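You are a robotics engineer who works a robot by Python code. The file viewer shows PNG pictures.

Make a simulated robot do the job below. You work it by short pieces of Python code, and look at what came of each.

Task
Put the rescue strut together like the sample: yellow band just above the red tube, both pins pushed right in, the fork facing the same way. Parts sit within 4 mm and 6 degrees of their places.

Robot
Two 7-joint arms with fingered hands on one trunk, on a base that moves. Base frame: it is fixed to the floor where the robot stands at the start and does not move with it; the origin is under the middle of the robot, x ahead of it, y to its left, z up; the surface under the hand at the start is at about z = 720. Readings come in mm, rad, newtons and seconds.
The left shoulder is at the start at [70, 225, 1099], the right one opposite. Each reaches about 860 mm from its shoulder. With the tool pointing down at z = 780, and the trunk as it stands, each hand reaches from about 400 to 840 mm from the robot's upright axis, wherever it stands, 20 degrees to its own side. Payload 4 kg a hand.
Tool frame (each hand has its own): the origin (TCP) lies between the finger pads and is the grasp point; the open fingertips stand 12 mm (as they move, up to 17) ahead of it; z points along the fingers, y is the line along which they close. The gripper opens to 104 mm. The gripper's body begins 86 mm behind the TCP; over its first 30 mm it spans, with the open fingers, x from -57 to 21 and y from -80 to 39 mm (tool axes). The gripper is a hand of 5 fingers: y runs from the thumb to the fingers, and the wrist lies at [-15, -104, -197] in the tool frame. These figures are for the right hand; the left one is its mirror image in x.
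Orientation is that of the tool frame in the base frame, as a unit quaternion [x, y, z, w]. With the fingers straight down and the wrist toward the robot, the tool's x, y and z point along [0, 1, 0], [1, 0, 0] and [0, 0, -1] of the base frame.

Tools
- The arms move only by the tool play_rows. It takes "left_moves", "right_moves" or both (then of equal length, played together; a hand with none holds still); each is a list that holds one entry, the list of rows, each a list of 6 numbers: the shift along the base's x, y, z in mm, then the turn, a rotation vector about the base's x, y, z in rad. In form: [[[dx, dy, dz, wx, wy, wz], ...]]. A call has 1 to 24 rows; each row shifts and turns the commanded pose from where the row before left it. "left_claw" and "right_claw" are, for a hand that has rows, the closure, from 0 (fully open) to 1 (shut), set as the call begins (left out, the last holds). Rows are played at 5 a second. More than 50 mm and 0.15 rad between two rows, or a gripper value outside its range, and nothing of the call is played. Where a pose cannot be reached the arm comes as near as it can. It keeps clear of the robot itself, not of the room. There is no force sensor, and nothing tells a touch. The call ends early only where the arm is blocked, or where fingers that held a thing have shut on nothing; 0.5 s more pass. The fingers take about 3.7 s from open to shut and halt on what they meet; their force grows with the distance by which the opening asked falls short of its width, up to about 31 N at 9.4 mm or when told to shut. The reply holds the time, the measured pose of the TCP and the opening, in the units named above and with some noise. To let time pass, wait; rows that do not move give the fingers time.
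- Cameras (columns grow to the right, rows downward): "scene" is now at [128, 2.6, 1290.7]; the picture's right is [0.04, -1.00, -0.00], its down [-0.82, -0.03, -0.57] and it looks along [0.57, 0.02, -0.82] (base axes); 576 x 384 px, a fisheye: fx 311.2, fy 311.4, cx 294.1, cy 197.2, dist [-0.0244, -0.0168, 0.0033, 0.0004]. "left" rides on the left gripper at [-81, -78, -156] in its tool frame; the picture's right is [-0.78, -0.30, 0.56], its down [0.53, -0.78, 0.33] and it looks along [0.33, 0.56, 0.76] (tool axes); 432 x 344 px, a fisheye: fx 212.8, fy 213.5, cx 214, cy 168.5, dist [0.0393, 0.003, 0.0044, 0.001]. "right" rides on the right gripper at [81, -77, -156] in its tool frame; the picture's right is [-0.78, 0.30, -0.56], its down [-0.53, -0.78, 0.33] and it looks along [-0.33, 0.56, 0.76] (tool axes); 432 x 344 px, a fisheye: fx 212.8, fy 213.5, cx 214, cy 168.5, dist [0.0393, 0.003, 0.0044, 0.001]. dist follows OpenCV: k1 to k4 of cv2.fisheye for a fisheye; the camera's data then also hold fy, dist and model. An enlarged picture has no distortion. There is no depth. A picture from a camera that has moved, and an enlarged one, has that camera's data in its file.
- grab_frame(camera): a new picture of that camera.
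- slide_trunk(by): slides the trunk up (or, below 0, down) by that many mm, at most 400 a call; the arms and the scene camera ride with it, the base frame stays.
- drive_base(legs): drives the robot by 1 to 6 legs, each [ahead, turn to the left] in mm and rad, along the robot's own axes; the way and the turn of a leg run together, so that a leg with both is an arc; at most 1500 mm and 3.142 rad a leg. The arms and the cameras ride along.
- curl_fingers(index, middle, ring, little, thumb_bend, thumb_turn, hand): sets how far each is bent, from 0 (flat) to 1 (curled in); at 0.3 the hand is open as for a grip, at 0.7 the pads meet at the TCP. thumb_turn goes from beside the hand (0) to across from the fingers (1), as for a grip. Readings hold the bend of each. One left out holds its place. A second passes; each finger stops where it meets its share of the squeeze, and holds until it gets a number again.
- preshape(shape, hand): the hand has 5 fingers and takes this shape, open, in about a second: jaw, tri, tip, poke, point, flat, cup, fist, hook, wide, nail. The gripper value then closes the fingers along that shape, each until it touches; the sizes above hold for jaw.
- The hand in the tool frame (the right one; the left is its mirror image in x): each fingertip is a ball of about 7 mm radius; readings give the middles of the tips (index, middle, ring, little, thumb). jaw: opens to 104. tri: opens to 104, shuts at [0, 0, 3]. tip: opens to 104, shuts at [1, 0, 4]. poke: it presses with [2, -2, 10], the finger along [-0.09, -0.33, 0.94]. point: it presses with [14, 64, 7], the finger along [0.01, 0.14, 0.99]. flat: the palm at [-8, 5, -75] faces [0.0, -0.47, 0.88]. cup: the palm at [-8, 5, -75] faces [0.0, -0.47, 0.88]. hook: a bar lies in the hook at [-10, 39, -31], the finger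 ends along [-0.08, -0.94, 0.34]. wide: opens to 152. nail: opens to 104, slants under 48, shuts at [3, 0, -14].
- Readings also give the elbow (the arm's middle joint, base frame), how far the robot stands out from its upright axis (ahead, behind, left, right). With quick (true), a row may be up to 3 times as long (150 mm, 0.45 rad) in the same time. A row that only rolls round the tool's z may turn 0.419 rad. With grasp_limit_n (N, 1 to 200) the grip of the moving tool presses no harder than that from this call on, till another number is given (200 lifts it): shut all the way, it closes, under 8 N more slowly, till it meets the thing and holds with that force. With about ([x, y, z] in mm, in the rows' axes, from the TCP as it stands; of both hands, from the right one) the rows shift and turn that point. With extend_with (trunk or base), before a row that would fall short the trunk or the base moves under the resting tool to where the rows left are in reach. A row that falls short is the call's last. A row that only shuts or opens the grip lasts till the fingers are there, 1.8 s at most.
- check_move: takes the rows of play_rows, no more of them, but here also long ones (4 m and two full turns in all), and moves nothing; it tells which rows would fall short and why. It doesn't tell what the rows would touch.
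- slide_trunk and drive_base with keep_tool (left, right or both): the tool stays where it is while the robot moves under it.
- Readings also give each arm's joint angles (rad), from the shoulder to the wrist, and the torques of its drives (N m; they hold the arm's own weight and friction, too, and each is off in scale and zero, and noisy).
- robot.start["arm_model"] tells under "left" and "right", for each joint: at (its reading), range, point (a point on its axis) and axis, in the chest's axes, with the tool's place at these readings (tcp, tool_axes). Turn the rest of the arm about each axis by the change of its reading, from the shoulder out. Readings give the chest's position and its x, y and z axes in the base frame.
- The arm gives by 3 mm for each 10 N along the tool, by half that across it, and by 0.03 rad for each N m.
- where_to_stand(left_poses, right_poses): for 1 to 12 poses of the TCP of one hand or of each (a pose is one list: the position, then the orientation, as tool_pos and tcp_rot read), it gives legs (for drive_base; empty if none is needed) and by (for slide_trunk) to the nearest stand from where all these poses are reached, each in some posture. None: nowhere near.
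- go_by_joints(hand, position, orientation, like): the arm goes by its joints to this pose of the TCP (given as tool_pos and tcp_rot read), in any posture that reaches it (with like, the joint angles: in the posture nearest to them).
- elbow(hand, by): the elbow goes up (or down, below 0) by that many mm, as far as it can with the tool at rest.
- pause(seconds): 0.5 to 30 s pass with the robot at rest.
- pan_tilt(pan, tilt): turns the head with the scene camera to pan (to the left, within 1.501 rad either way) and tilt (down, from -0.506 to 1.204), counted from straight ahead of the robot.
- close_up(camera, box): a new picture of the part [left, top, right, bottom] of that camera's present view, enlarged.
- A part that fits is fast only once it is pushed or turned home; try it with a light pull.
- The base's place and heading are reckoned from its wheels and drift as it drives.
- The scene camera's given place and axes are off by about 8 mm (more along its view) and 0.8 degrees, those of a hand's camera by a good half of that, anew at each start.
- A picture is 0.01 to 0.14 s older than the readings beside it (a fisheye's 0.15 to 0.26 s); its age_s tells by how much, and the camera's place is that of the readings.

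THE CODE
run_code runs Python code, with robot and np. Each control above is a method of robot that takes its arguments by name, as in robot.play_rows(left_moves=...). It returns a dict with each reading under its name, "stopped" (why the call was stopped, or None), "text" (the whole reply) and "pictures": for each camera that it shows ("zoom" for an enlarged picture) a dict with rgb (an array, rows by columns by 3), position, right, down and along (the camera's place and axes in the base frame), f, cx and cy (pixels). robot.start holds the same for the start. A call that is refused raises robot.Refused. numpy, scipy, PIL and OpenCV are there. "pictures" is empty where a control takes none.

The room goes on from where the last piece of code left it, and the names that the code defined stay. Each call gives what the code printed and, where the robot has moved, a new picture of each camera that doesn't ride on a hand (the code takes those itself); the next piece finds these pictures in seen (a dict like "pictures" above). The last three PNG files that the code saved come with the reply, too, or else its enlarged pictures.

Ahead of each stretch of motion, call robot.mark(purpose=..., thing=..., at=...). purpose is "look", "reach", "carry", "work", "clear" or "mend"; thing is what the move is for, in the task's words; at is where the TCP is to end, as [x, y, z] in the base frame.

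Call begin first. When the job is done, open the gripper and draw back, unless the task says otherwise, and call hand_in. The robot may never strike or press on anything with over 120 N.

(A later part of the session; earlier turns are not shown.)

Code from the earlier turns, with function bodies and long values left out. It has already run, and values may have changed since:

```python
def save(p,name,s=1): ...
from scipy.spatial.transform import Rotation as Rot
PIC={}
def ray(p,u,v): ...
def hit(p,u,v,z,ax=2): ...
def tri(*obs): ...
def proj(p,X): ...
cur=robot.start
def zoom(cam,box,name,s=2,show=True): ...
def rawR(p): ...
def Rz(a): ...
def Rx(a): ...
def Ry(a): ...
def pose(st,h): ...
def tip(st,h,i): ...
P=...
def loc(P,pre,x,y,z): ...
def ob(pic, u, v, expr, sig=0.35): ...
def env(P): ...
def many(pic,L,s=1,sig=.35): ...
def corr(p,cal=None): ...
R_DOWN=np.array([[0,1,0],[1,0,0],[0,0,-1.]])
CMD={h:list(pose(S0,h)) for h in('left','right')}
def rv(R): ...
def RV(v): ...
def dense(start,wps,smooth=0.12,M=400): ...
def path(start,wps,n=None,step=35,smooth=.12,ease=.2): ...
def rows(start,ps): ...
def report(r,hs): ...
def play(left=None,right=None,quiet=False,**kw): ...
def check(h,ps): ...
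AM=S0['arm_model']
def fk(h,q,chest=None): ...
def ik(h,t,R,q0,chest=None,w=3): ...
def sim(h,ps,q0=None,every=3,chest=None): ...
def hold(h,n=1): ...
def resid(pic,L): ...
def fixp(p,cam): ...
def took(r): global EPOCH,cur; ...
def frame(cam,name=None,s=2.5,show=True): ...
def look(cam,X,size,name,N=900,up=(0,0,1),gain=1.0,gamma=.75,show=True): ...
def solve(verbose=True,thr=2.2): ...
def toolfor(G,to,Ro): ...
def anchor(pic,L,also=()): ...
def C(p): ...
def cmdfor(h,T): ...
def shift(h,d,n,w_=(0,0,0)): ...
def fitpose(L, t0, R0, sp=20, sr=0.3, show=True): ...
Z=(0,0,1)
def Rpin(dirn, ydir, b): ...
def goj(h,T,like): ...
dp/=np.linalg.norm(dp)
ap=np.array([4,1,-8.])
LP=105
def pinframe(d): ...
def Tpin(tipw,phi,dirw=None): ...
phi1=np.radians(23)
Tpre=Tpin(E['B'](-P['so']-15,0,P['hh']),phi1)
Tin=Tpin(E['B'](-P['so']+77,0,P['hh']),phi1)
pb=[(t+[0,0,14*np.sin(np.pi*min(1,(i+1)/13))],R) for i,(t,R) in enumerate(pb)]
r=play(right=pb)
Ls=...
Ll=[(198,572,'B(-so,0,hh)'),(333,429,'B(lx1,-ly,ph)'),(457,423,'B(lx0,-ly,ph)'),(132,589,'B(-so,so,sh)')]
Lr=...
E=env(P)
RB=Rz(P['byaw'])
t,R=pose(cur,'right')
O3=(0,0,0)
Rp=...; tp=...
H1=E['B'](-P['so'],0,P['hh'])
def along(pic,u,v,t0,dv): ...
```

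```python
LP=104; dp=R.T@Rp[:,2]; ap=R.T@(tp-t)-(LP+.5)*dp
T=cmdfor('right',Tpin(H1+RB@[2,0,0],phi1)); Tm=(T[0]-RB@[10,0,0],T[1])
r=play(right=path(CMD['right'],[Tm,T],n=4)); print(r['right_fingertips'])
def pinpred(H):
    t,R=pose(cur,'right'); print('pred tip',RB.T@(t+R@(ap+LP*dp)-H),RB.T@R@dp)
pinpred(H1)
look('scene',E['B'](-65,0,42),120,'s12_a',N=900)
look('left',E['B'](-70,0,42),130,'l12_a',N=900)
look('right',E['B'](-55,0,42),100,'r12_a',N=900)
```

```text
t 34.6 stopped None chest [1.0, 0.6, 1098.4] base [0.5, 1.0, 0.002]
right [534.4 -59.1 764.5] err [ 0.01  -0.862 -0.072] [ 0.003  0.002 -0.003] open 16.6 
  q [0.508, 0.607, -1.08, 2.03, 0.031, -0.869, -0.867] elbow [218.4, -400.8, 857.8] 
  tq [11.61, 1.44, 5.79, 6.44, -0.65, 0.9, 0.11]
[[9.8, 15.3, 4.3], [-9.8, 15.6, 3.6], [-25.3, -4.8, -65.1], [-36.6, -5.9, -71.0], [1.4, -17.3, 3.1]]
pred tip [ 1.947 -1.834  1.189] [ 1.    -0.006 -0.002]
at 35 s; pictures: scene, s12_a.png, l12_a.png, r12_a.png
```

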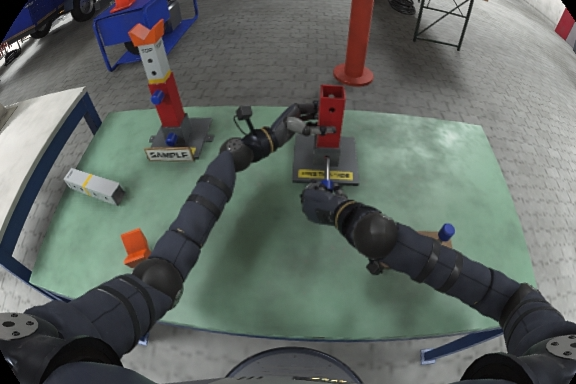

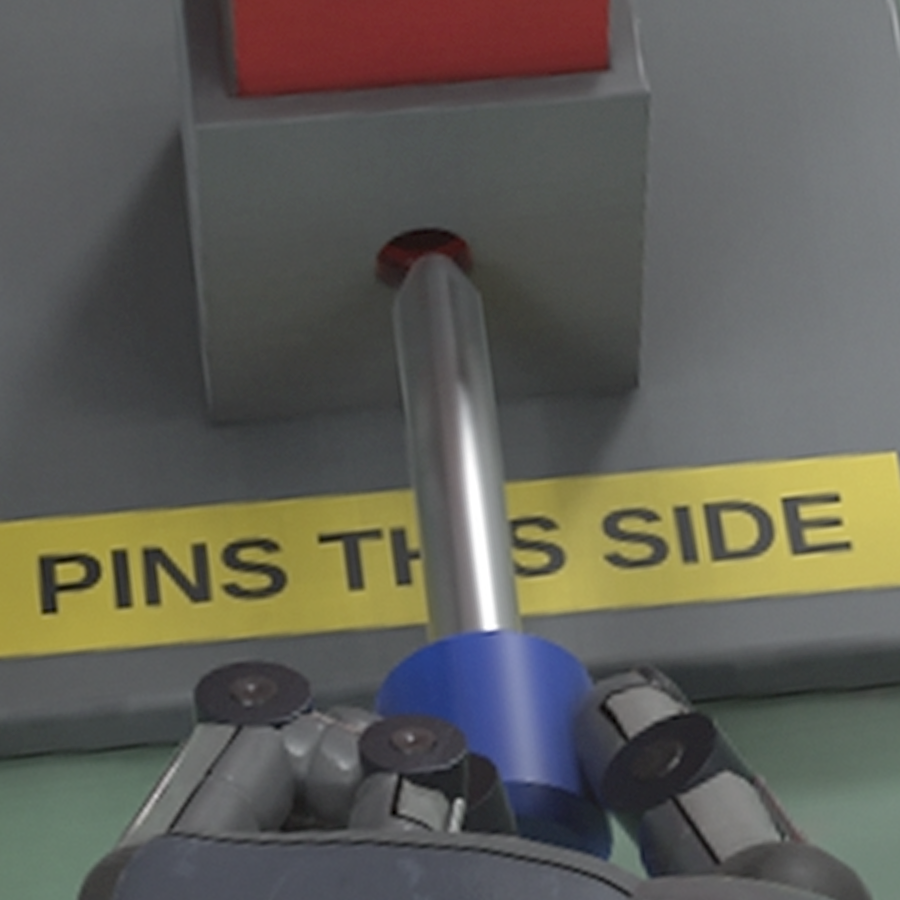

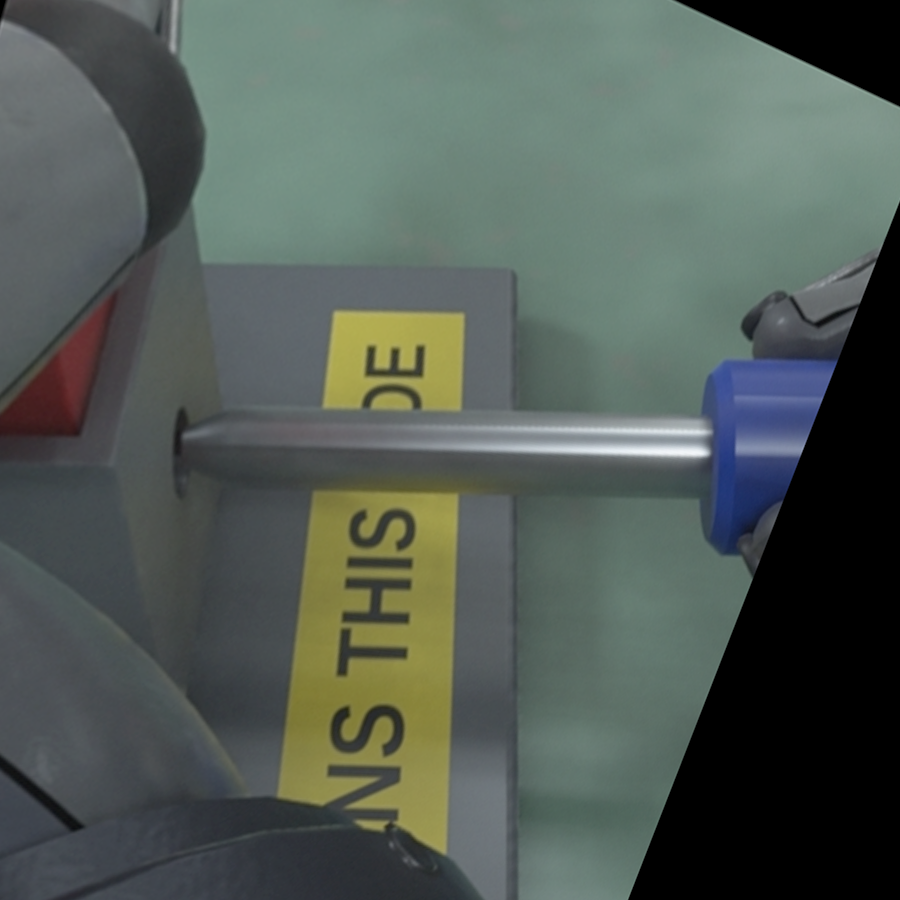

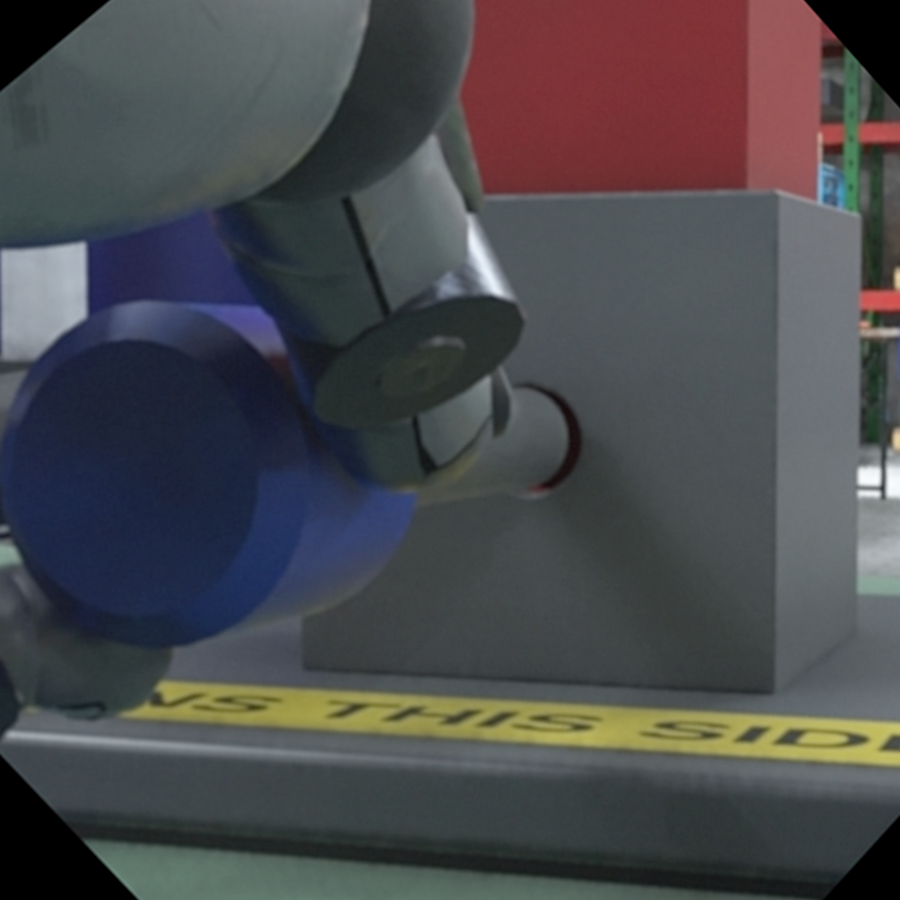

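```python
robot.mark(purpose='work',thing='lower pin',at=[float(x) for x in CMD['right'][0]+RB@[75,1,0]])
c0=CMD['right']
r=play(right=[(c0[0]+RB@d,c0[1]) for d in np.array([[3,1,0],[8,1.2,0],[15,1.2,0],[25,1.2,0],[36,1.2,0],[45,1.2,0]])]); print(r['right_fingertips']);report(r,['left'])
pinpred(H1)
look('scene',E['B'](-45,0,42),120,'s12_a',N=700)
look('left',E['B'](-70,0,42),130,'l12_a',N=900)
look('right',E['B'](-45,0,42),100,'r12_a',N=700)
```

```text
t 36.3 stopped None chest [0.9, 0.6, 1098.4] base [0.5, 1.0, 0.002]
right [580.7 -58.2 764.2] err [ 1.296 -0.364 -0.372] [ 0.001  0.004 -0.005] open 16.5 
  q [0.606, 0.567, -1.084, 1.883, 0.129, -0.799, -0.913] elbow [241.5, -386.1, 870.9] 
  tq [13.19, 0.27, 5.98, 6.41, -0.63, 0.99, 0.12]
[[9.8, 15.3, 4.3], [-9.8, 15.6, 3.6], [-25.3, -4.8, -65.1], [-36.6, -5.9, -71.0], [0.3, -17.5, 1.9]]
t 36.3 stopped None chest [0.9, 0.6, 1098.4] base [0.5, 1.0, 0.002]
left [657.9 -63.  851.7] err [-3.619  0.913  3.416] [0.    0.001 0.004] open 35.6 
  q [0.576, 0.058, -0.414, 1.126, 1.752, -0.606, 0.096] elbow [266.3, 236.2, 834.6] 
  tq [14.85, -3.43, 1.18, 6.11, 0.14, -0.27, -0.41]
pred tip [48.219 -0.249  0.767] [ 1.    -0.008 -0.004]
at 36 s; pictures: scene, s12_a.png, l12_a.png, r12_a.png
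```

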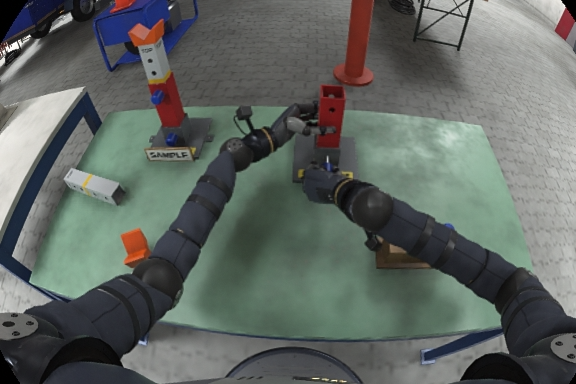

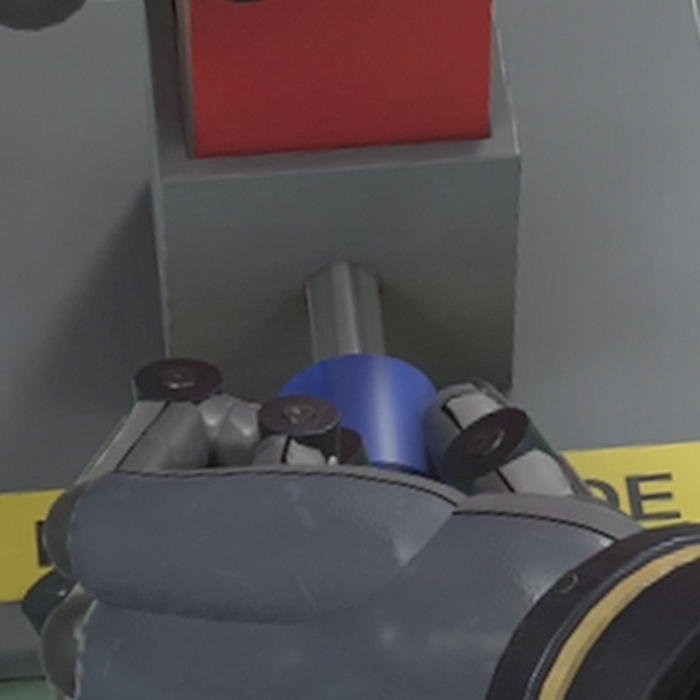

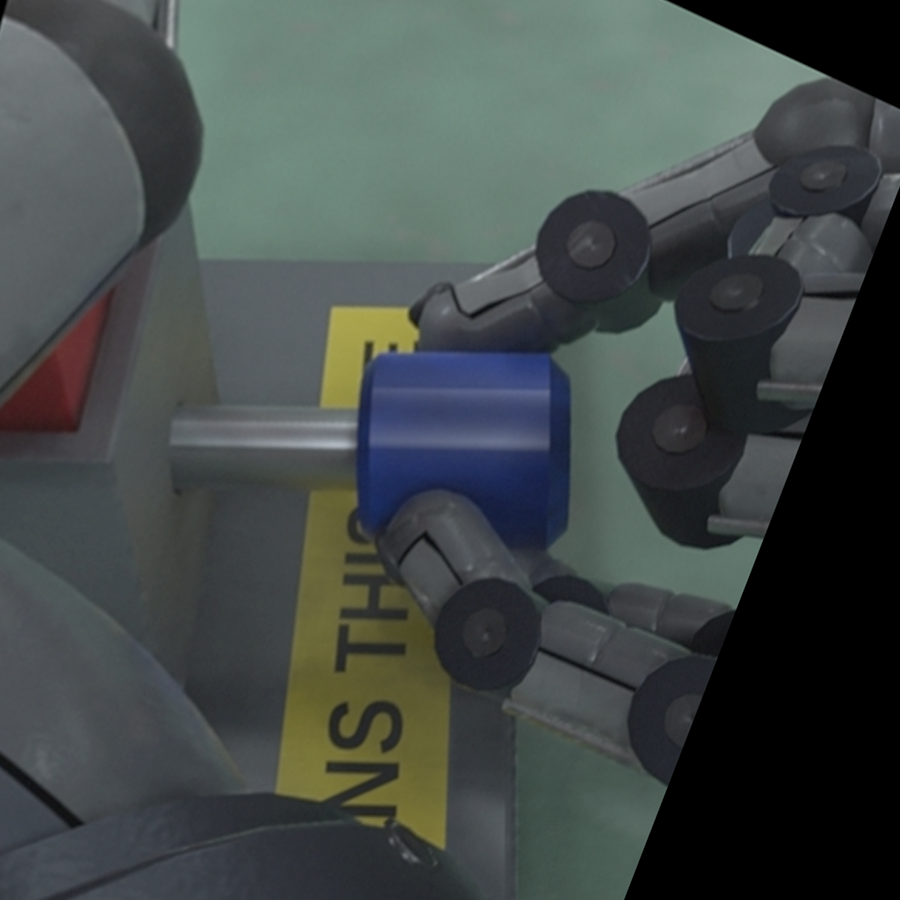

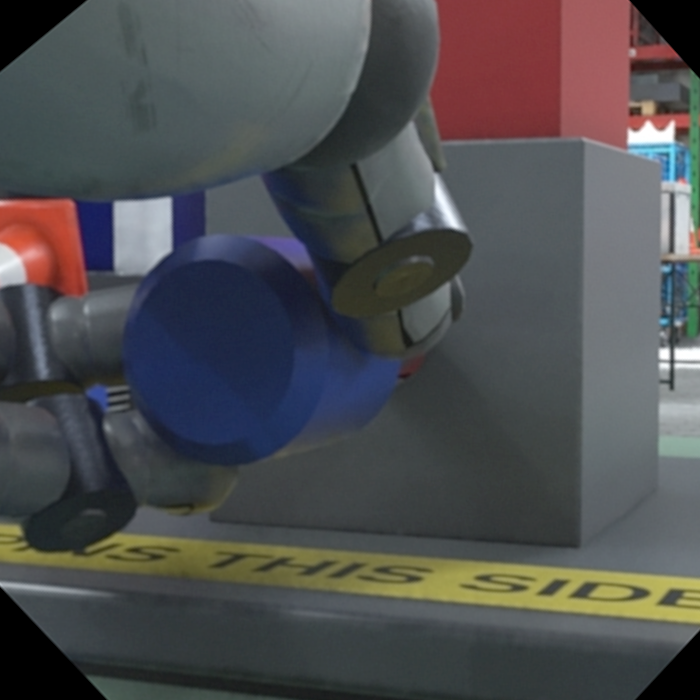

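```python
r=play(right=shift('right',RB@[30,0.3,-0.3],6)); print(r['right_fingertips']);report(r,['left'])
pinpred(H1)
look('left',E['B'](-70,0,42),130,'l12_a',N=900)
look('right',E['B'](-35,0,42),100,'r12_a',N=700)
```

```text
t 37.7 stopped None chest [-0.1, -0.9, 1098.4] base [0.5, 1.0, 0.002]
right [606.2 -58.1 763.9] err [-3.205 -0.032 -0.372] [ 0.001  0.006 -0.005] open 16.5 
  q [0.658, 0.539, -1.091, 1.791, 0.182, -0.757, -0.941] elbow [255.2, -379.7, 871.3] 
  tq [16.31, -1.01, 6.59, 6.61, -0.67, 1.7, 0.01]
[[9.8, 15.3, 4.3], [-9.8, 15.6, 3.6], [-25.3, -4.8, -65.1], [-36.6, -5.9, -71.0], [0.8, -17.8, 1.9]]
t 37.7 stopped None chest [-0.1, -0.9, 1098.4] base [0.5, 1.0, 0.002]
left [657.7 -63.4 852.3] err [-3.819  0.513  4.016] [ 0.001 -0.006  0.005] open 35.8 
  q [0.576, 0.056, -0.412, 1.124, 1.756, -0.607, 0.089] elbow [266.3, 236.2, 834.6] 
  tq [13.97, -3.65, 1.25, 5.83, 0.18, -0.44, -0.37]
pred tip [73.707  0.253  0.217] [ 1.    -0.008 -0.006]
at 38 s; pictures: scene, l12_a.png, r12_a.png
```

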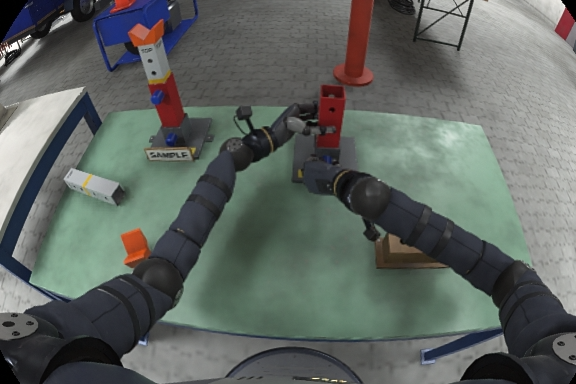

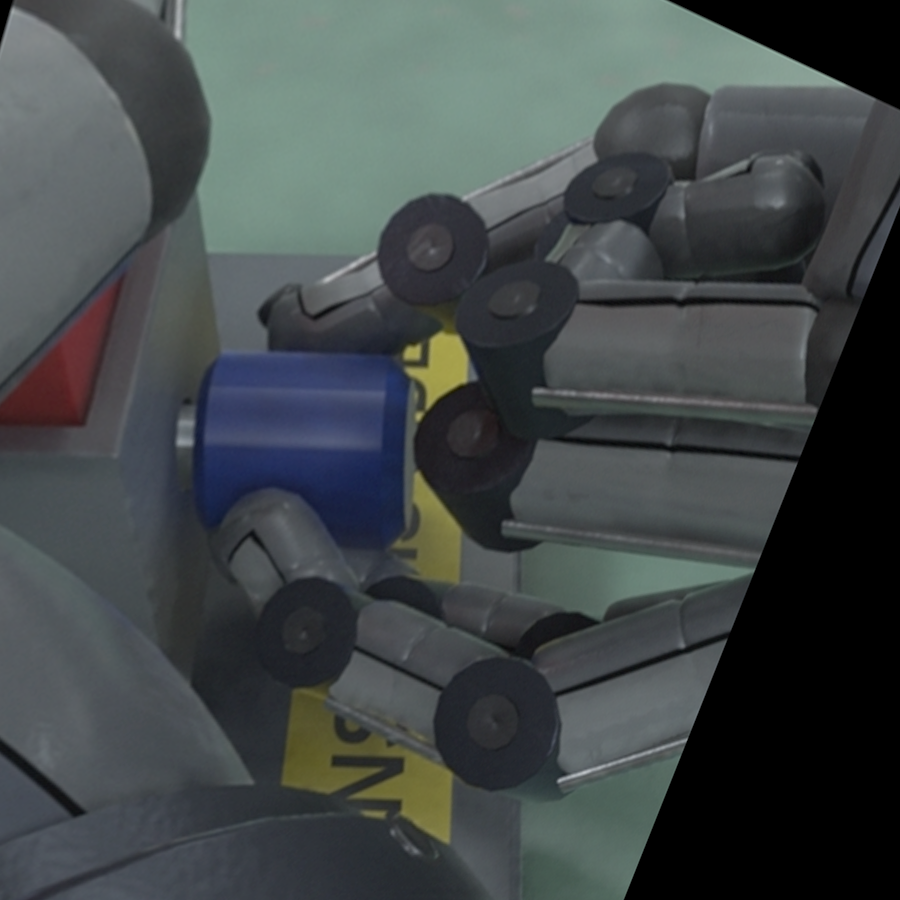

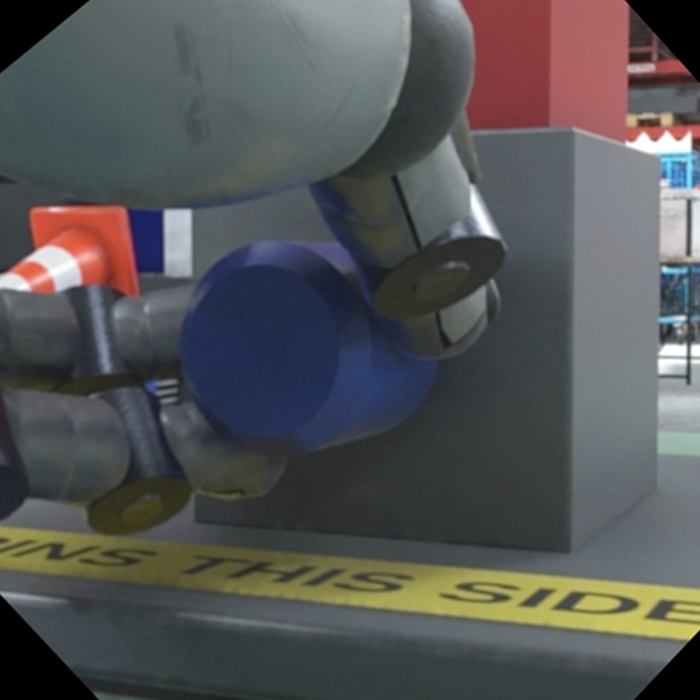

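```python
r=play(right=shift('right',RB@[4,0,0],2)); print(r['right_fingertips']);report(r,['left'])
pinpred(H1)
look('left',E['B'](-70,0,42),130,'l12_a',N=900)
look('scene',[724,345,830],230,'s12_sample',N=1000)
```

```text
t 38.4 stopped None chest [-1.6, -0.1, 1098.1] base [0.4, 1.0, 0.002]
right [608.  -58.6 762.9] err [-5.404 -0.461 -1.372] [ 0.002  0.004 -0.003] open 16.6 
  q [0.661, 0.539, -1.093, 1.784, 0.19, -0.75, -0.944] elbow [258.1, -376.8, 873.4] 
  tq [18.14, -0.48, 8.3, 5.14, -1.31, 1.81, -0.08]
[[9.8, 15.3, 4.3], [-8.7, 16.0, 3.2], [-25.3, -4.8, -65.1], [-36.6, -5.9, -71.0], [2.0, -19.5, 3.1]]
t 38.4 stopped None chest [-1.6, -0.1, 1098.1] base [0.4, 1.0, 0.002]
left [657.9 -63.8 852.2] err [-3.619  0.113  3.916] [ 0.001 -0.006  0.005] open 35.8 
  q [0.576, 0.056, -0.412, 1.122, 1.756, -0.607, 0.087] elbow [264.2, 235.3, 833.2] 
  tq [14.04, -3.68, 1.04, 6.48, 0.3, -0.53, -0.28]
pred tip [75.523 -0.06  -0.559] [ 1.    -0.007 -0.004]
at 38 s; pictures: scene, l12_a.png, s12_sample.png
```

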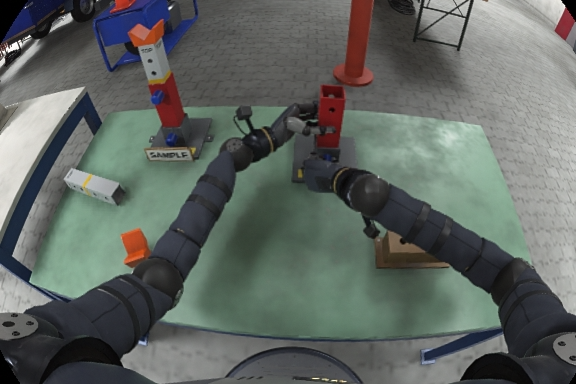

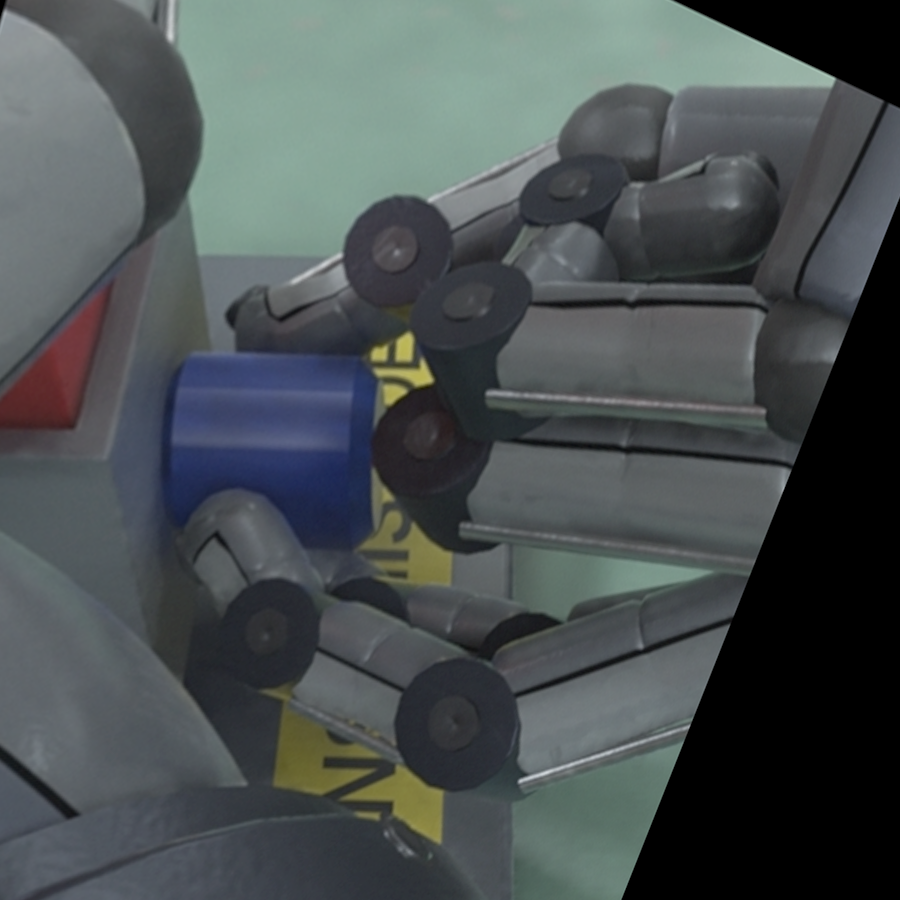

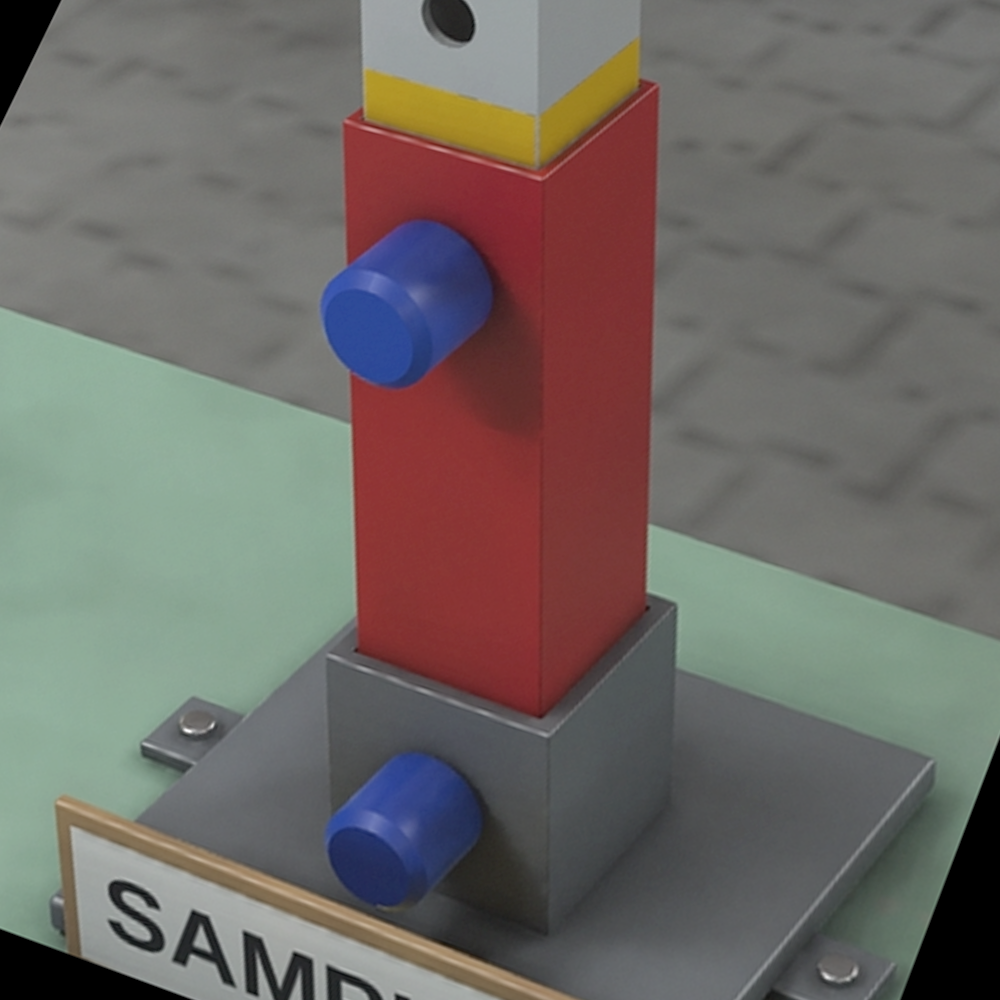

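```python
r=play(right=shift('right',RB@[-8.5,0,0],3)); print(r['right_fingertips']);report(r,['left'])
pinpred(H1)
look('left',E['B'](-50,0,42),90,'l12_a',N=900)
```

```text
t 39.4 stopped None chest [0.7, -0.8, 1099.3] base [0.6, 1.0, 0.002]
right [606.9 -58.1 763.1] err [ 1.995 -0.112 -1.172] [ 0.     0.003 -0.007] open 16.2 
  q [0.654, 0.539, -1.089, 1.792, 0.173, -0.757, -0.937] elbow [256.1, -379.7, 873.3] 
  tq [12.79, -1.76, 5.01, 7.79, -0.2, 1.39, 0.22]
[[9.8, 15.3, 4.3], [-8.9, 16.0, 3.6], [-25.3, -4.8, -65.1], [-36.6, -5.9, -71.0], [1.7, -18.8, 3.1]]
t 39.4 stopped None chest [0.7, -0.8, 1099.3] base [0.6, 1.0, 0.002]
left [658.3 -63.9 852. ] err [-3.219  0.013  3.716] [-0.001 -0.002  0.003] open 35.9 
  q [0.576, 0.056, -0.414, 1.126, 1.754, -0.607, 0.091] elbow [260.9, 236.8, 832.9] 
  tq [13.64, -2.32, 1.54, 5.62, 0.05, -0.13, -0.33]
pred tip [74.408  0.064 -0.28 ] [ 1.    -0.011 -0.003]
at 39 s; pictures: scene, l12_a.png
```

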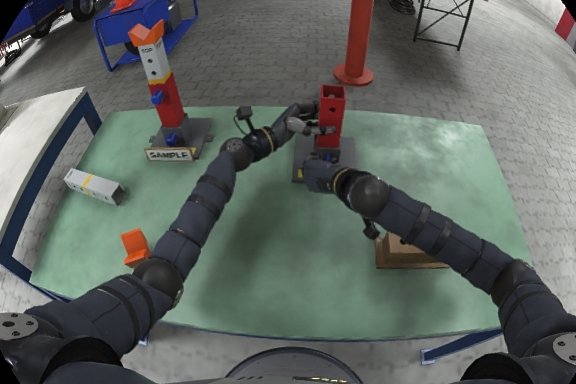

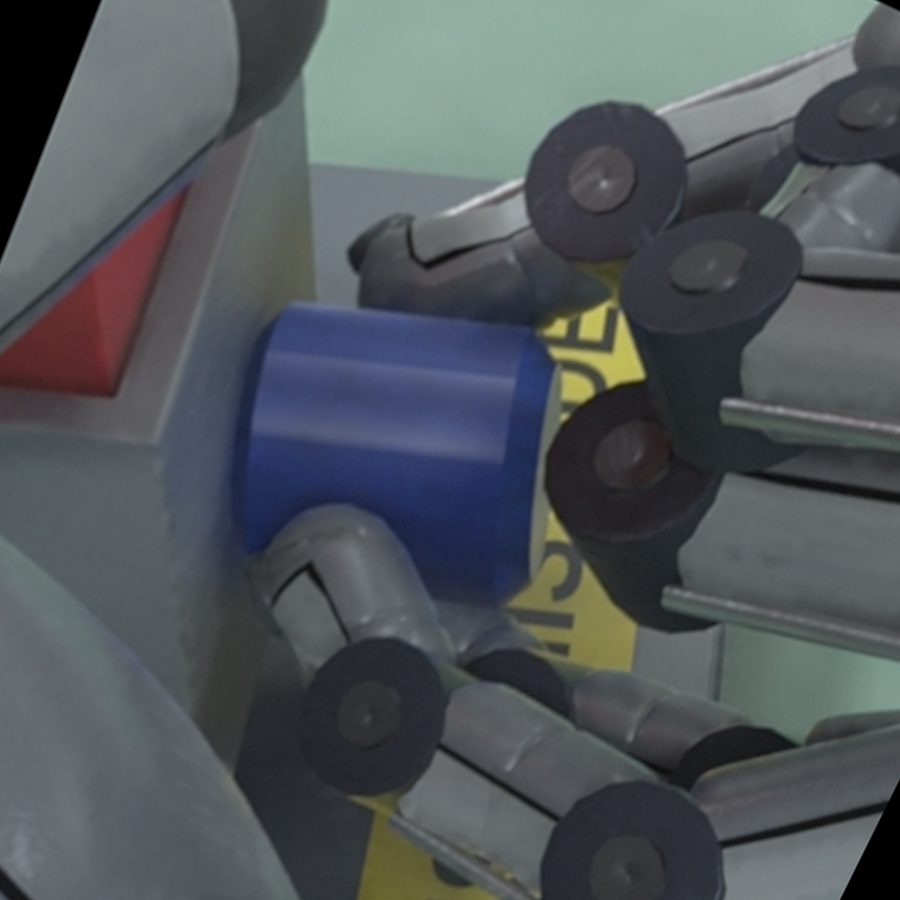

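```python
ui=np.array([np.cos(P['iyaw']),np.sin(P['iyaw']),0]); Rgi=np.c_[-ui,np.cross([0,0,-1],-ui),[0,0,-1]]
tgi=E['I'](166,0,17.5)+Rgi@[0,3,0]; print(tgi)
print(robot.where_to_stand(left_poses=[[float(x) for x in np.r_[tgi+[0,0,dz],Rot.from_matrix(Rgi).as_quat()]] for dz in(0,90)])['text'])
PIC['s_now']=frame('scene')
for uv in [(112,113),(30,283),(86,87),(0,215),(290,340)]: print(uv,hit(C('s_now'),*uv,720).round())
DR=120
c0=CMD['left']
wp=[(c0[0]+[-8,85,12],c0[1]),(np.array([500,200,900.]),Rz(-1.9)@R_DOWN),(np.array([440,430,880.]),Rz(-2.8)@R_DOWN),(tgi+[-DR,0,85],Rgi)]
pl=path(c0,wp,n=36,smooth=.15,ease=.12)
print(np.abs(np.array(rows(c0,pl))).max(0))
q=sim('left',pl,every=4)
ch=np.array(cur['chest position'])+[DR,0,0]
q=sim('left',path((tgi+[0,0,85],Rgi),[(tgi,Rgi)],n=3),q,chest=ch)
check('left',pl[1::2]+[(tgi-[DR,0,0],Rgi)])
b2=np.radians(10); psi=np.radians(65)
Rk2=Rpin([0,0,-1],[np.cos(psi),np.sin(psi),0],b2); K1=np.array([P['k1x']+.7,P['k1y']+.7,P['tz']+98]); Tk2=(K1-Rk2@[-.5,-1,3],Rk2)
c1=CMD['right']
pr=path(c1,[(c1[0]+[-45,0,12],c1[1]),(np.array([500,-120,880.]),RV(.4*rv(Rk2@c1[1].T))@c1[1]),(Tk2[0]+[0,0,60],Rk2)],n=22,smooth=.2)
q=sim('right',pr,every=4)
for t,R in pr[::3]: print(t.round(),'cam',(t+R@[86,-85,-167]).round())
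check('right',pr+[Tk2])
```

```text
[547.403 618.552 737.408]
legs: [[0.0, 0.785], [212.1, 0.0], [0.0, -0.785]]
by: 0.0
(112, 113) [875. 672. 720.]
(30, 283) [232. 695. 720.]
(86, 87) [1090.  947.  720.]
(0, 215) [ 421. 1014.  720.]
(290, 340) [214.   8. 720.]
[ 8.474 35.63  10.57   0.056  0.08   0.125]
0 [ 0.58  0.07 -0.4   1.11  1.77 -0.63  0.07] e0.0 elb [266. 239. 833.] wr [562. 146. 833.]
4 [ 0.57  0.23 -0.33  1.18  1.86 -0.86 -0.01] e0.0 elb [262. 294. 839.] wr [567. 238. 852.]
8 [ 0.71  0.33 -0.35  1.08  1.9  -1.23 -0.34] e0.0 elb [289. 325. 873.] wr [598. 294. 895.]
12 [ 0.84  0.41 -0.42  1.07  1.87 -1.52 -0.62] e0.0 elb [311. 349. 909.] wr [616. 318. 958.]
16 [ 0.92  0.5  -0.5   1.21  1.79 -1.72 -0.85] e0.0 elb [315. 374. 935.] wr [ 606.  316. 1026.]
20 [ 0.95  0.61 -0.55  1.46  1.71 -1.87 -1.09] e0.0 elb [304. 406. 952.] wr [ 568.  306. 1082.]
24 [ 1.05  0.86 -0.78  1.46  1.87 -2.01 -1.62] e0.0 elb [273. 465. 999.] wr [ 554.  367. 1089.]
28 [ 1.58  1.08 -1.67  1.33  1.99 -2.01 -2.45] e0.0 elb [ 243.  506. 1099.] wr [ 547.  451. 1073.]
31 [ 1.64  1.14 -1.85  1.23  1.74 -2.01 -3.  ] e11.4 elb [ 227.  515. 1105.] wr [ 532.  510. 1047.]
32 [ 1.55  1.19 -1.74  1.32  1.61 -2.01 -3.  ] e44.7 elb [ 210.  524. 1093.] wr [ 515.  505. 1038.]
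33 [ 1.61  1.22 -1.85  1.39  1.57 -1.95 -3.  ] e70.7 elb [ 202.  528. 1099.] wr [ 503.  500. 1028.]
34 [ 1.74  1.22 -2.05  1.43  1.57 -1.87 -3.  ] e87.8 elb [ 200.  528. 1112.] wr [ 495.  497. 1019.]
35 [ 1.81  1.22 -2.17  1.45  1.57 -1.82 -3.  ] e96.5 elb [ 199.  528. 1119.] wr [ 490.  495. 1014.]
0 [ 1.78  1.2  -2.21  1.43  1.57 -1.75 -3.  ] e95.6 elb [ 326.  526. 1115.] wr [608. 495. 989.]
1 [ 1.71  1.17 -2.24  1.4   1.57 -1.65 -3.  ] e94.8 elb [ 335.  522. 1107.] wr [605. 495. 957.]
2 [ 1.66  1.14 -2.25  1.37  1.57 -1.59 -3.  ] e94.6 elb [ 342.  518. 1100.] wr [603. 495. 933.]
left hand would fall short: row 16, 17, 18, 19 (row 16: joint 6, 7 at its end (1 is at the shoulder); short by 10.0 mm and 0.035 rad; another posture of the arm reaches the last pose; with extend_with the robot looks for a place from which the rows are in reach)
left fingertips at the last pose, as now bent (base frame): [[402.0, 630.0, 734.0], [398.0, 615.0, 734.0], [394.0, 599.0, 738.0], [391.0, 583.0, 750.0], [458.0, 611.0, 735.0]]
0 [ 0.64  0.55 -1.09  1.83  0.17 -0.77 -0.93] e0.0 elb [ 252. -383.  873.] wr [ 420. -122.  885.]
4 [ 0.63  0.63 -1.03  2.08  0.29 -1.   -0.84] e0.0 elb [ 241. -407.  882.] wr [ 378. -135.  939.]
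8 [ 0.74  0.72 -0.85  2.22  0.72 -1.28 -0.67] e0.0 elb [ 255. -431.  917.] wr [ 381. -172. 1034.]
12 [ 0.72  0.88 -0.64  2.23  1.13 -1.36 -0.53] e0.0 elb [ 228. -472.  944.] wr [ 387. -239. 1074.]
16 [ 0.58  1.1  -0.45  2.16  1.53 -1.33 -0.51] e0.0 elb [ 172. -515.  977.] wr [ 394. -324. 1081.]
20 [ 0.41  1.28 -0.32  2.04  1.84 -1.31 -0.55] e0.0 elb [ 128. -540. 1014.] wr [ 397. -396. 1074.]
21 [ 0.39  1.29 -0.31  2.03  1.87 -1.3  -0.56] e0.0 elb [ 125. -541. 1018.] wr [ 397. -402. 1073.]
[598. -58. 766.] cam [ 412. -145.  780.]
[557. -66. 789.] cam [ 369. -147.  812.]
[527. -92. 833.] cam [ 340. -157.  888.]
[ 501. -122.  872.] cam [ 323. -175.  962.]
[ 471. -166.  880.] cam [ 312. -212. 1003.]
[ 441. -215.  881.] cam [ 307. -260. 1031.]
[ 411. -263.  881.] cam [ 308. -312. 1053.]
[ 396. -286.  881.] cam [ 310. -340. 1060.]
every row is in reach
right fingertips at the last pose, as now bent (base frame): [[393.0, -268.0, 818.0], [410.0, -275.0, 815.0], [427.0, -305.0, 881.0], [438.0, -312.0, 884.0], [387.0, -303.0, 817.0]]
at 39 s; pictures: scene
```

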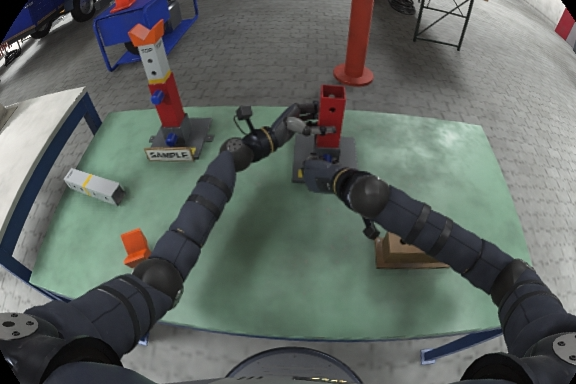

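```python
def iksols(h,t,R,chest,n=60,seed=0,head=0):
    rng=np.random.default_rng(seed); lo,hi=np.array(AM[h]['range']).T; out=[]
    t2=Rz(-head)@(np.array(t)-chest); R2=Rz(-head)@R
    for i in range(n):
        q,e=ik(h,t2,R2,rng.uniform(lo,hi),np.zeros(3),w=.3)
        if e<.3: out.append(q)
    return out
lo,hi=np.array(AM['left']['range']).T
for q4 in (0.035,.5,.8,1.0,2.5):
    pts=fk('left',[0,0,0,q4,0,0,0])[2]; print(q4,np.linalg.norm(pts[5]-pts[1]))
for ch in ([100,0,1099],[130,0,1099],[150,150,1099],[150,150,1250]):
    print(ch)
    S=iksols('left',tgi,Rgi,np.array(ch,float),n=40)
    S.sort(key=lambda q:(np.sign(q[5]),q[2]))
    for q in S: print('  ',q.round(2),'m%.2f'%min((q-lo).min(),(hi-q).min()),fk('left',q,ch)[2][3].round())
```

```text
0.035 640.5999749182375
0.5 630.0350684076277
0.8 605.1321032260227
1.0 580.9418936001541
2.5 240.58253499962728
[100, 0, 1099]
   [ 0.94  0.87 -0.75  0.7   0.73 -2.01  2.53] m0.00 [358. 468. 978.]
   [ 0.88  0.46  0.54  0.7  -0.72 -2.01  2.05] m0.00 [405. 382. 928.]
   [ 1.11  0.3   1.25  0.7  -1.54 -1.75  1.93] m0.26 [450. 340. 966.]
   [ 1.25  0.28  1.59  0.7  -1.92 -1.61  1.95] m0.40 [465. 334. 999.]
   [ 1.3   0.28  1.73  0.7  -2.07 -1.56  1.97] m0.45 [ 469.  336. 1013.]
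   [ 1.58  0.83 -2.57  0.7  -1.08  1.56 -0.53] m0.00 [ 400.  462. 1085.]
   [ 1.58  0.83 -2.57  0.7  -1.08  1.56 -0.53] m0.00 [ 400.  462. 1085.]
   [ 1.35  0.94 -1.86  0.7  -1.6   1.75 -0.49] m0.26 [ 373.  481. 1048.]
   [ 1.3   0.95 -1.73  0.7  -1.68  1.78 -0.49] m0.23 [ 370.  482. 1041.]
   [ 0.93  0.87 -0.74  0.7  -2.42  2.01 -0.61] m0.00 [358. 468. 978.]
   [ 0.91  0.43  0.66  0.7   2.28  1.97 -1.12] m0.03 [413. 373. 931.]
   [ 0.96  0.38  0.84  0.7   2.06  1.91 -1.17] m0.10 [425. 360. 938.]
   [ 1.    0.35  0.94  0.7   1.94  1.87 -1.19] m0.13 [432. 354. 944.]
   [ 1.05  0.32  1.1   0.7   1.76  1.81 -1.21] m0.20 [442. 345. 955.]
   [ 1.33  0.29  1.79  0.7   1.    1.53 -1.16] m0.47 [ 471.  337. 1020.]
   [ 1.35  0.29  1.85  0.7   0.94  1.52 -1.14] m0.49 [ 472.  338. 1025.]
   [ 1.4   0.31  1.98  0.7   0.78  1.47 -1.11] m0.53 [ 473.  343. 1039.]
   [ 1.41  0.31  2.    0.7   0.77  1.47 -1.1 ] m0.54 [ 473.  343. 1040.]
   [ 1.51  0.38  2.31  0.7   0.41  1.4  -0.99] m0.26 [ 470.  361. 1069.]
   [ 1.58  0.45  2.57  0.7   0.11  1.37 -0.89] m0.00 [ 462.  380. 1086.]
[130, 0, 1099]
   [ 0.86  1.02 -0.86  0.91  0.95 -2.    2.65] m0.01 [350. 498. 987.]
   [ 0.81  0.37  0.74  0.91 -0.94 -2.01  1.89] m0.00 [430. 358. 902.]
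   [ 1.08  0.22  1.31  0.91 -1.6  -1.71  1.79] m0.30 [482. 315. 953.]
   [ 1.24  0.2   1.61  0.91 -1.93 -1.54  1.83] m0.46 [502. 310. 994.]
   [ 1.34  0.21  1.81  0.91 -2.14 -1.45  1.87] m0.56 [ 509.  314. 1022.]
   [ 1.68  0.95 -2.57  0.91 -1.18  1.52 -0.44] m0.00 [ 402.  487. 1104.]
   [ 1.68  0.95 -2.57  0.91 -1.18  1.52 -0.44] m0.00 [ 402.  487. 1104.]
   [ 1.32  1.08 -1.77  0.91 -1.66  1.76 -0.4 ] m0.24 [ 367.  506. 1053.]
   [ 1.28  1.08 -1.68  0.91 -1.7   1.79 -0.4 ] m0.22 [ 365.  507. 1047.]
   [ 0.85  1.01 -0.84  0.91 -2.21  2.01 -0.5 ] m0.00 [350. 497. 986.]
   [ 0.91  0.29  0.96  0.91  1.93  1.9  -1.31] m0.11 [452. 336. 917.]
   [ 1.04  0.23  1.24  0.91  1.62  1.75 -1.35] m0.26 [477. 318. 945.]
   [ 1.34  0.21  1.8   0.91  1.01  1.45 -1.27] m0.56 [ 509.  314. 1021.]
   [ 1.41  0.23  1.93  0.91  0.85  1.39 -1.22] m0.62 [ 511.  320. 1041.]
   [ 1.45  0.25  2.01  0.91  0.76  1.36 -1.19] m0.55 [ 512.  324. 1051.]
   [ 1.45  0.25  2.03  0.91  0.74  1.35 -1.19] m0.54 [ 512.  325. 1054.]
   [ 1.56  0.32  2.25  0.91  0.47  1.28 -1.08] m0.32 [ 508.  343. 1082.]
   [ 1.68  0.44  2.57  0.91  0.05  1.23 -0.9 ] m0.00 [ 493.  377. 1114.]
[150, 150, 1099]
   [-1.14  2.57  0.01  1.48  2.43 -1.14  2.97] m0.00 [ 480.  555. 1196.]
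   [-1.14  2.52  0.06  1.48  2.37 -1.17  3.  ] m0.00 [ 473.  565. 1193.]
   [ 0.77 -0.15  0.94  1.48 -1.37 -2.01  1.73] m0.00 [457. 341. 871.]
   [ 1.35 -0.28  1.78  1.48 -2.03 -1.39  1.8 ] m0.12 [ 534.  304. 1025.]
   [ 1.49 -0.23  1.98  1.48 -2.21 -1.26  1.89] m0.17 [ 544.  317. 1066.]
   [ 1.85  0.95 -2.57  1.48 -1.22  1.48  0.07] m0.00 [ 417.  637. 1138.]
   [ 1.85  0.95 -2.57  1.48 -1.22  1.48  0.07] m0.00 [ 417.  637. 1138.]
   [ 1.25  1.13 -1.64  1.48 -1.6   1.84  0.13] m0.16 [ 369.  666. 1049.]
   [ 1.21  1.13 -1.59  1.48 -1.61  1.86  0.13] m0.15 [ 367.  666. 1044.]
   [ 0.9   1.11 -1.14  1.48 -1.77  2.01  0.11] m0.00 [ 354.  662. 1003.]
   [-1.15  2.45  0.15  1.48 -0.88  1.23 -0.08] m0.00 [ 461.  584. 1185.]
   [-1.15  2.45  0.15  1.48 -0.88  1.23 -0.08] m0.00 [ 461.  584. 1185.]
   [-1.15  2.45  0.15  1.48 -0.88  1.23 -0.08] m0.00 [ 461.  584. 1185.]
   [-1.15  2.45  0.15  1.48 -0.88  1.23 -0.08] m0.00 [ 461.  584. 1185.]
   [ 0.77 -0.15  0.94  1.48  1.77  2.01 -1.42] m0.00 [457. 341. 871.]
   [ 0.77 -0.15  0.94  1.48  1.77  2.01 -1.42] m0.00 [457. 341. 871.]
   [ 1.11 -0.29  1.45  1.48  1.37  1.62 -1.42] m0.11 [510. 301. 959.]
   [ 1.42 -0.26  1.87  1.48  1.03  1.33 -1.3 ] m0.14 [ 539.  308. 1043.]
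   [ 1.42 -0.26  1.88  1.48  1.02  1.33 -1.3 ] m0.14 [ 539.  309. 1046.]
   [ 1.63 -0.16  2.19  1.48  0.71  1.14 -1.13] m0.25 [ 549.  340. 1108.]
   [ 1.64 -0.15  2.21  1.48  0.7   1.13 -1.12] m0.25 [ 549.  342. 1110.]
   [ 1.64 -0.15  2.21  1.48  0.69  1.13 -1.12] m0.25 [ 549.  343. 1111.]
   [ 1.85  0.07  2.57  1.48  0.2   0.99 -0.79] m0.00 [ 540.  409. 1173.]
[150, 150, 1250]
   [ 0.5   0.76 -0.69  1.09  0.85 -1.9   3.  ] m0.00 [ 353.  593. 1040.]
   [ 0.5   0.76 -0.69  1.09  0.85 -1.9   3.  ] m0.00 [ 353.  593. 1040.]
   [ 0.4   0.63 -0.37  1.09  0.55 -2.01  2.87] m0.00 [ 344.  563. 1008.]
   [ 1.08 -0.14  1.84  1.09 -1.9  -1.3   2.05] m0.26 [ 507.  348. 1089.]
   [ 1.18 -0.1   2.04  1.09 -2.1  -1.2   2.1 ] m0.30 [ 522.  359. 1116.]
   [ 1.4   0.72 -2.57  1.09 -1.06  1.21 -0.07] m0.00 [ 470.  584. 1191.]
   [ 1.4   0.72 -2.57  1.09 -1.06  1.21 -0.07] m0.00 [ 470.  584. 1191.]
   [ 1.28  0.82 -2.24  1.09 -1.31  1.34 -0.01] m0.32 [ 443.  605. 1169.]
   [ 1.1   0.88 -1.88  1.09 -1.54  1.48  0.01] m0.53 [ 417.  617. 1142.]
   [ 1.04  0.89 -1.77  1.09 -1.6   1.52  0.01] m0.48 [ 410.  619. 1134.]
   [ 0.49  0.75 -0.65  1.09 -2.32  1.92 -0.15] m0.09 [ 352.  590. 1036.]
   [ 0.48  0.74 -0.63  1.09 -2.34  1.92 -0.16] m0.08 [ 351.  588. 1034.]
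   [ 0.41  0.64 -0.4   1.09 -2.55  2.   -0.25] m0.01 [ 345.  567. 1011.]
   [ 0.61 -0.05  0.93  1.09  2.08  1.81 -1.04] m0.20 [418. 374. 985.]
   [ 0.61 -0.06  0.95  1.09  2.06  1.8  -1.05] m0.21 [420. 372. 987.]
   [ 0.86 -0.16  1.43  1.09  1.62  1.53 -1.12] m0.25 [ 470.  344. 1037.]
   [ 1.16 -0.11  2.01  1.09  1.08  1.21 -1.05] m0.29 [ 519.  357. 1111.]
   [ 1.26 -0.06  2.2   1.09  0.87  1.12 -0.98] m0.35 [ 530.  373. 1137.]
   [ 1.27 -0.04  2.24  1.09  0.83  1.1  -0.96] m0.33 [ 532.  377. 1141.]
   [ 1.35  0.03  2.42  1.09  0.6   1.03 -0.87] m0.15 [ 538.  398. 1163.]
   [ 1.4   0.1   2.57  1.09  0.4   0.98 -0.77] m0.00 [ 540.  419. 1179.]
   [ 1.4   0.1   2.57  1.09  0.4   0.98 -0.77] m0.00 [ 540.  419. 1179.]
at 39 s; pictures: none, as the robot has not moved
```

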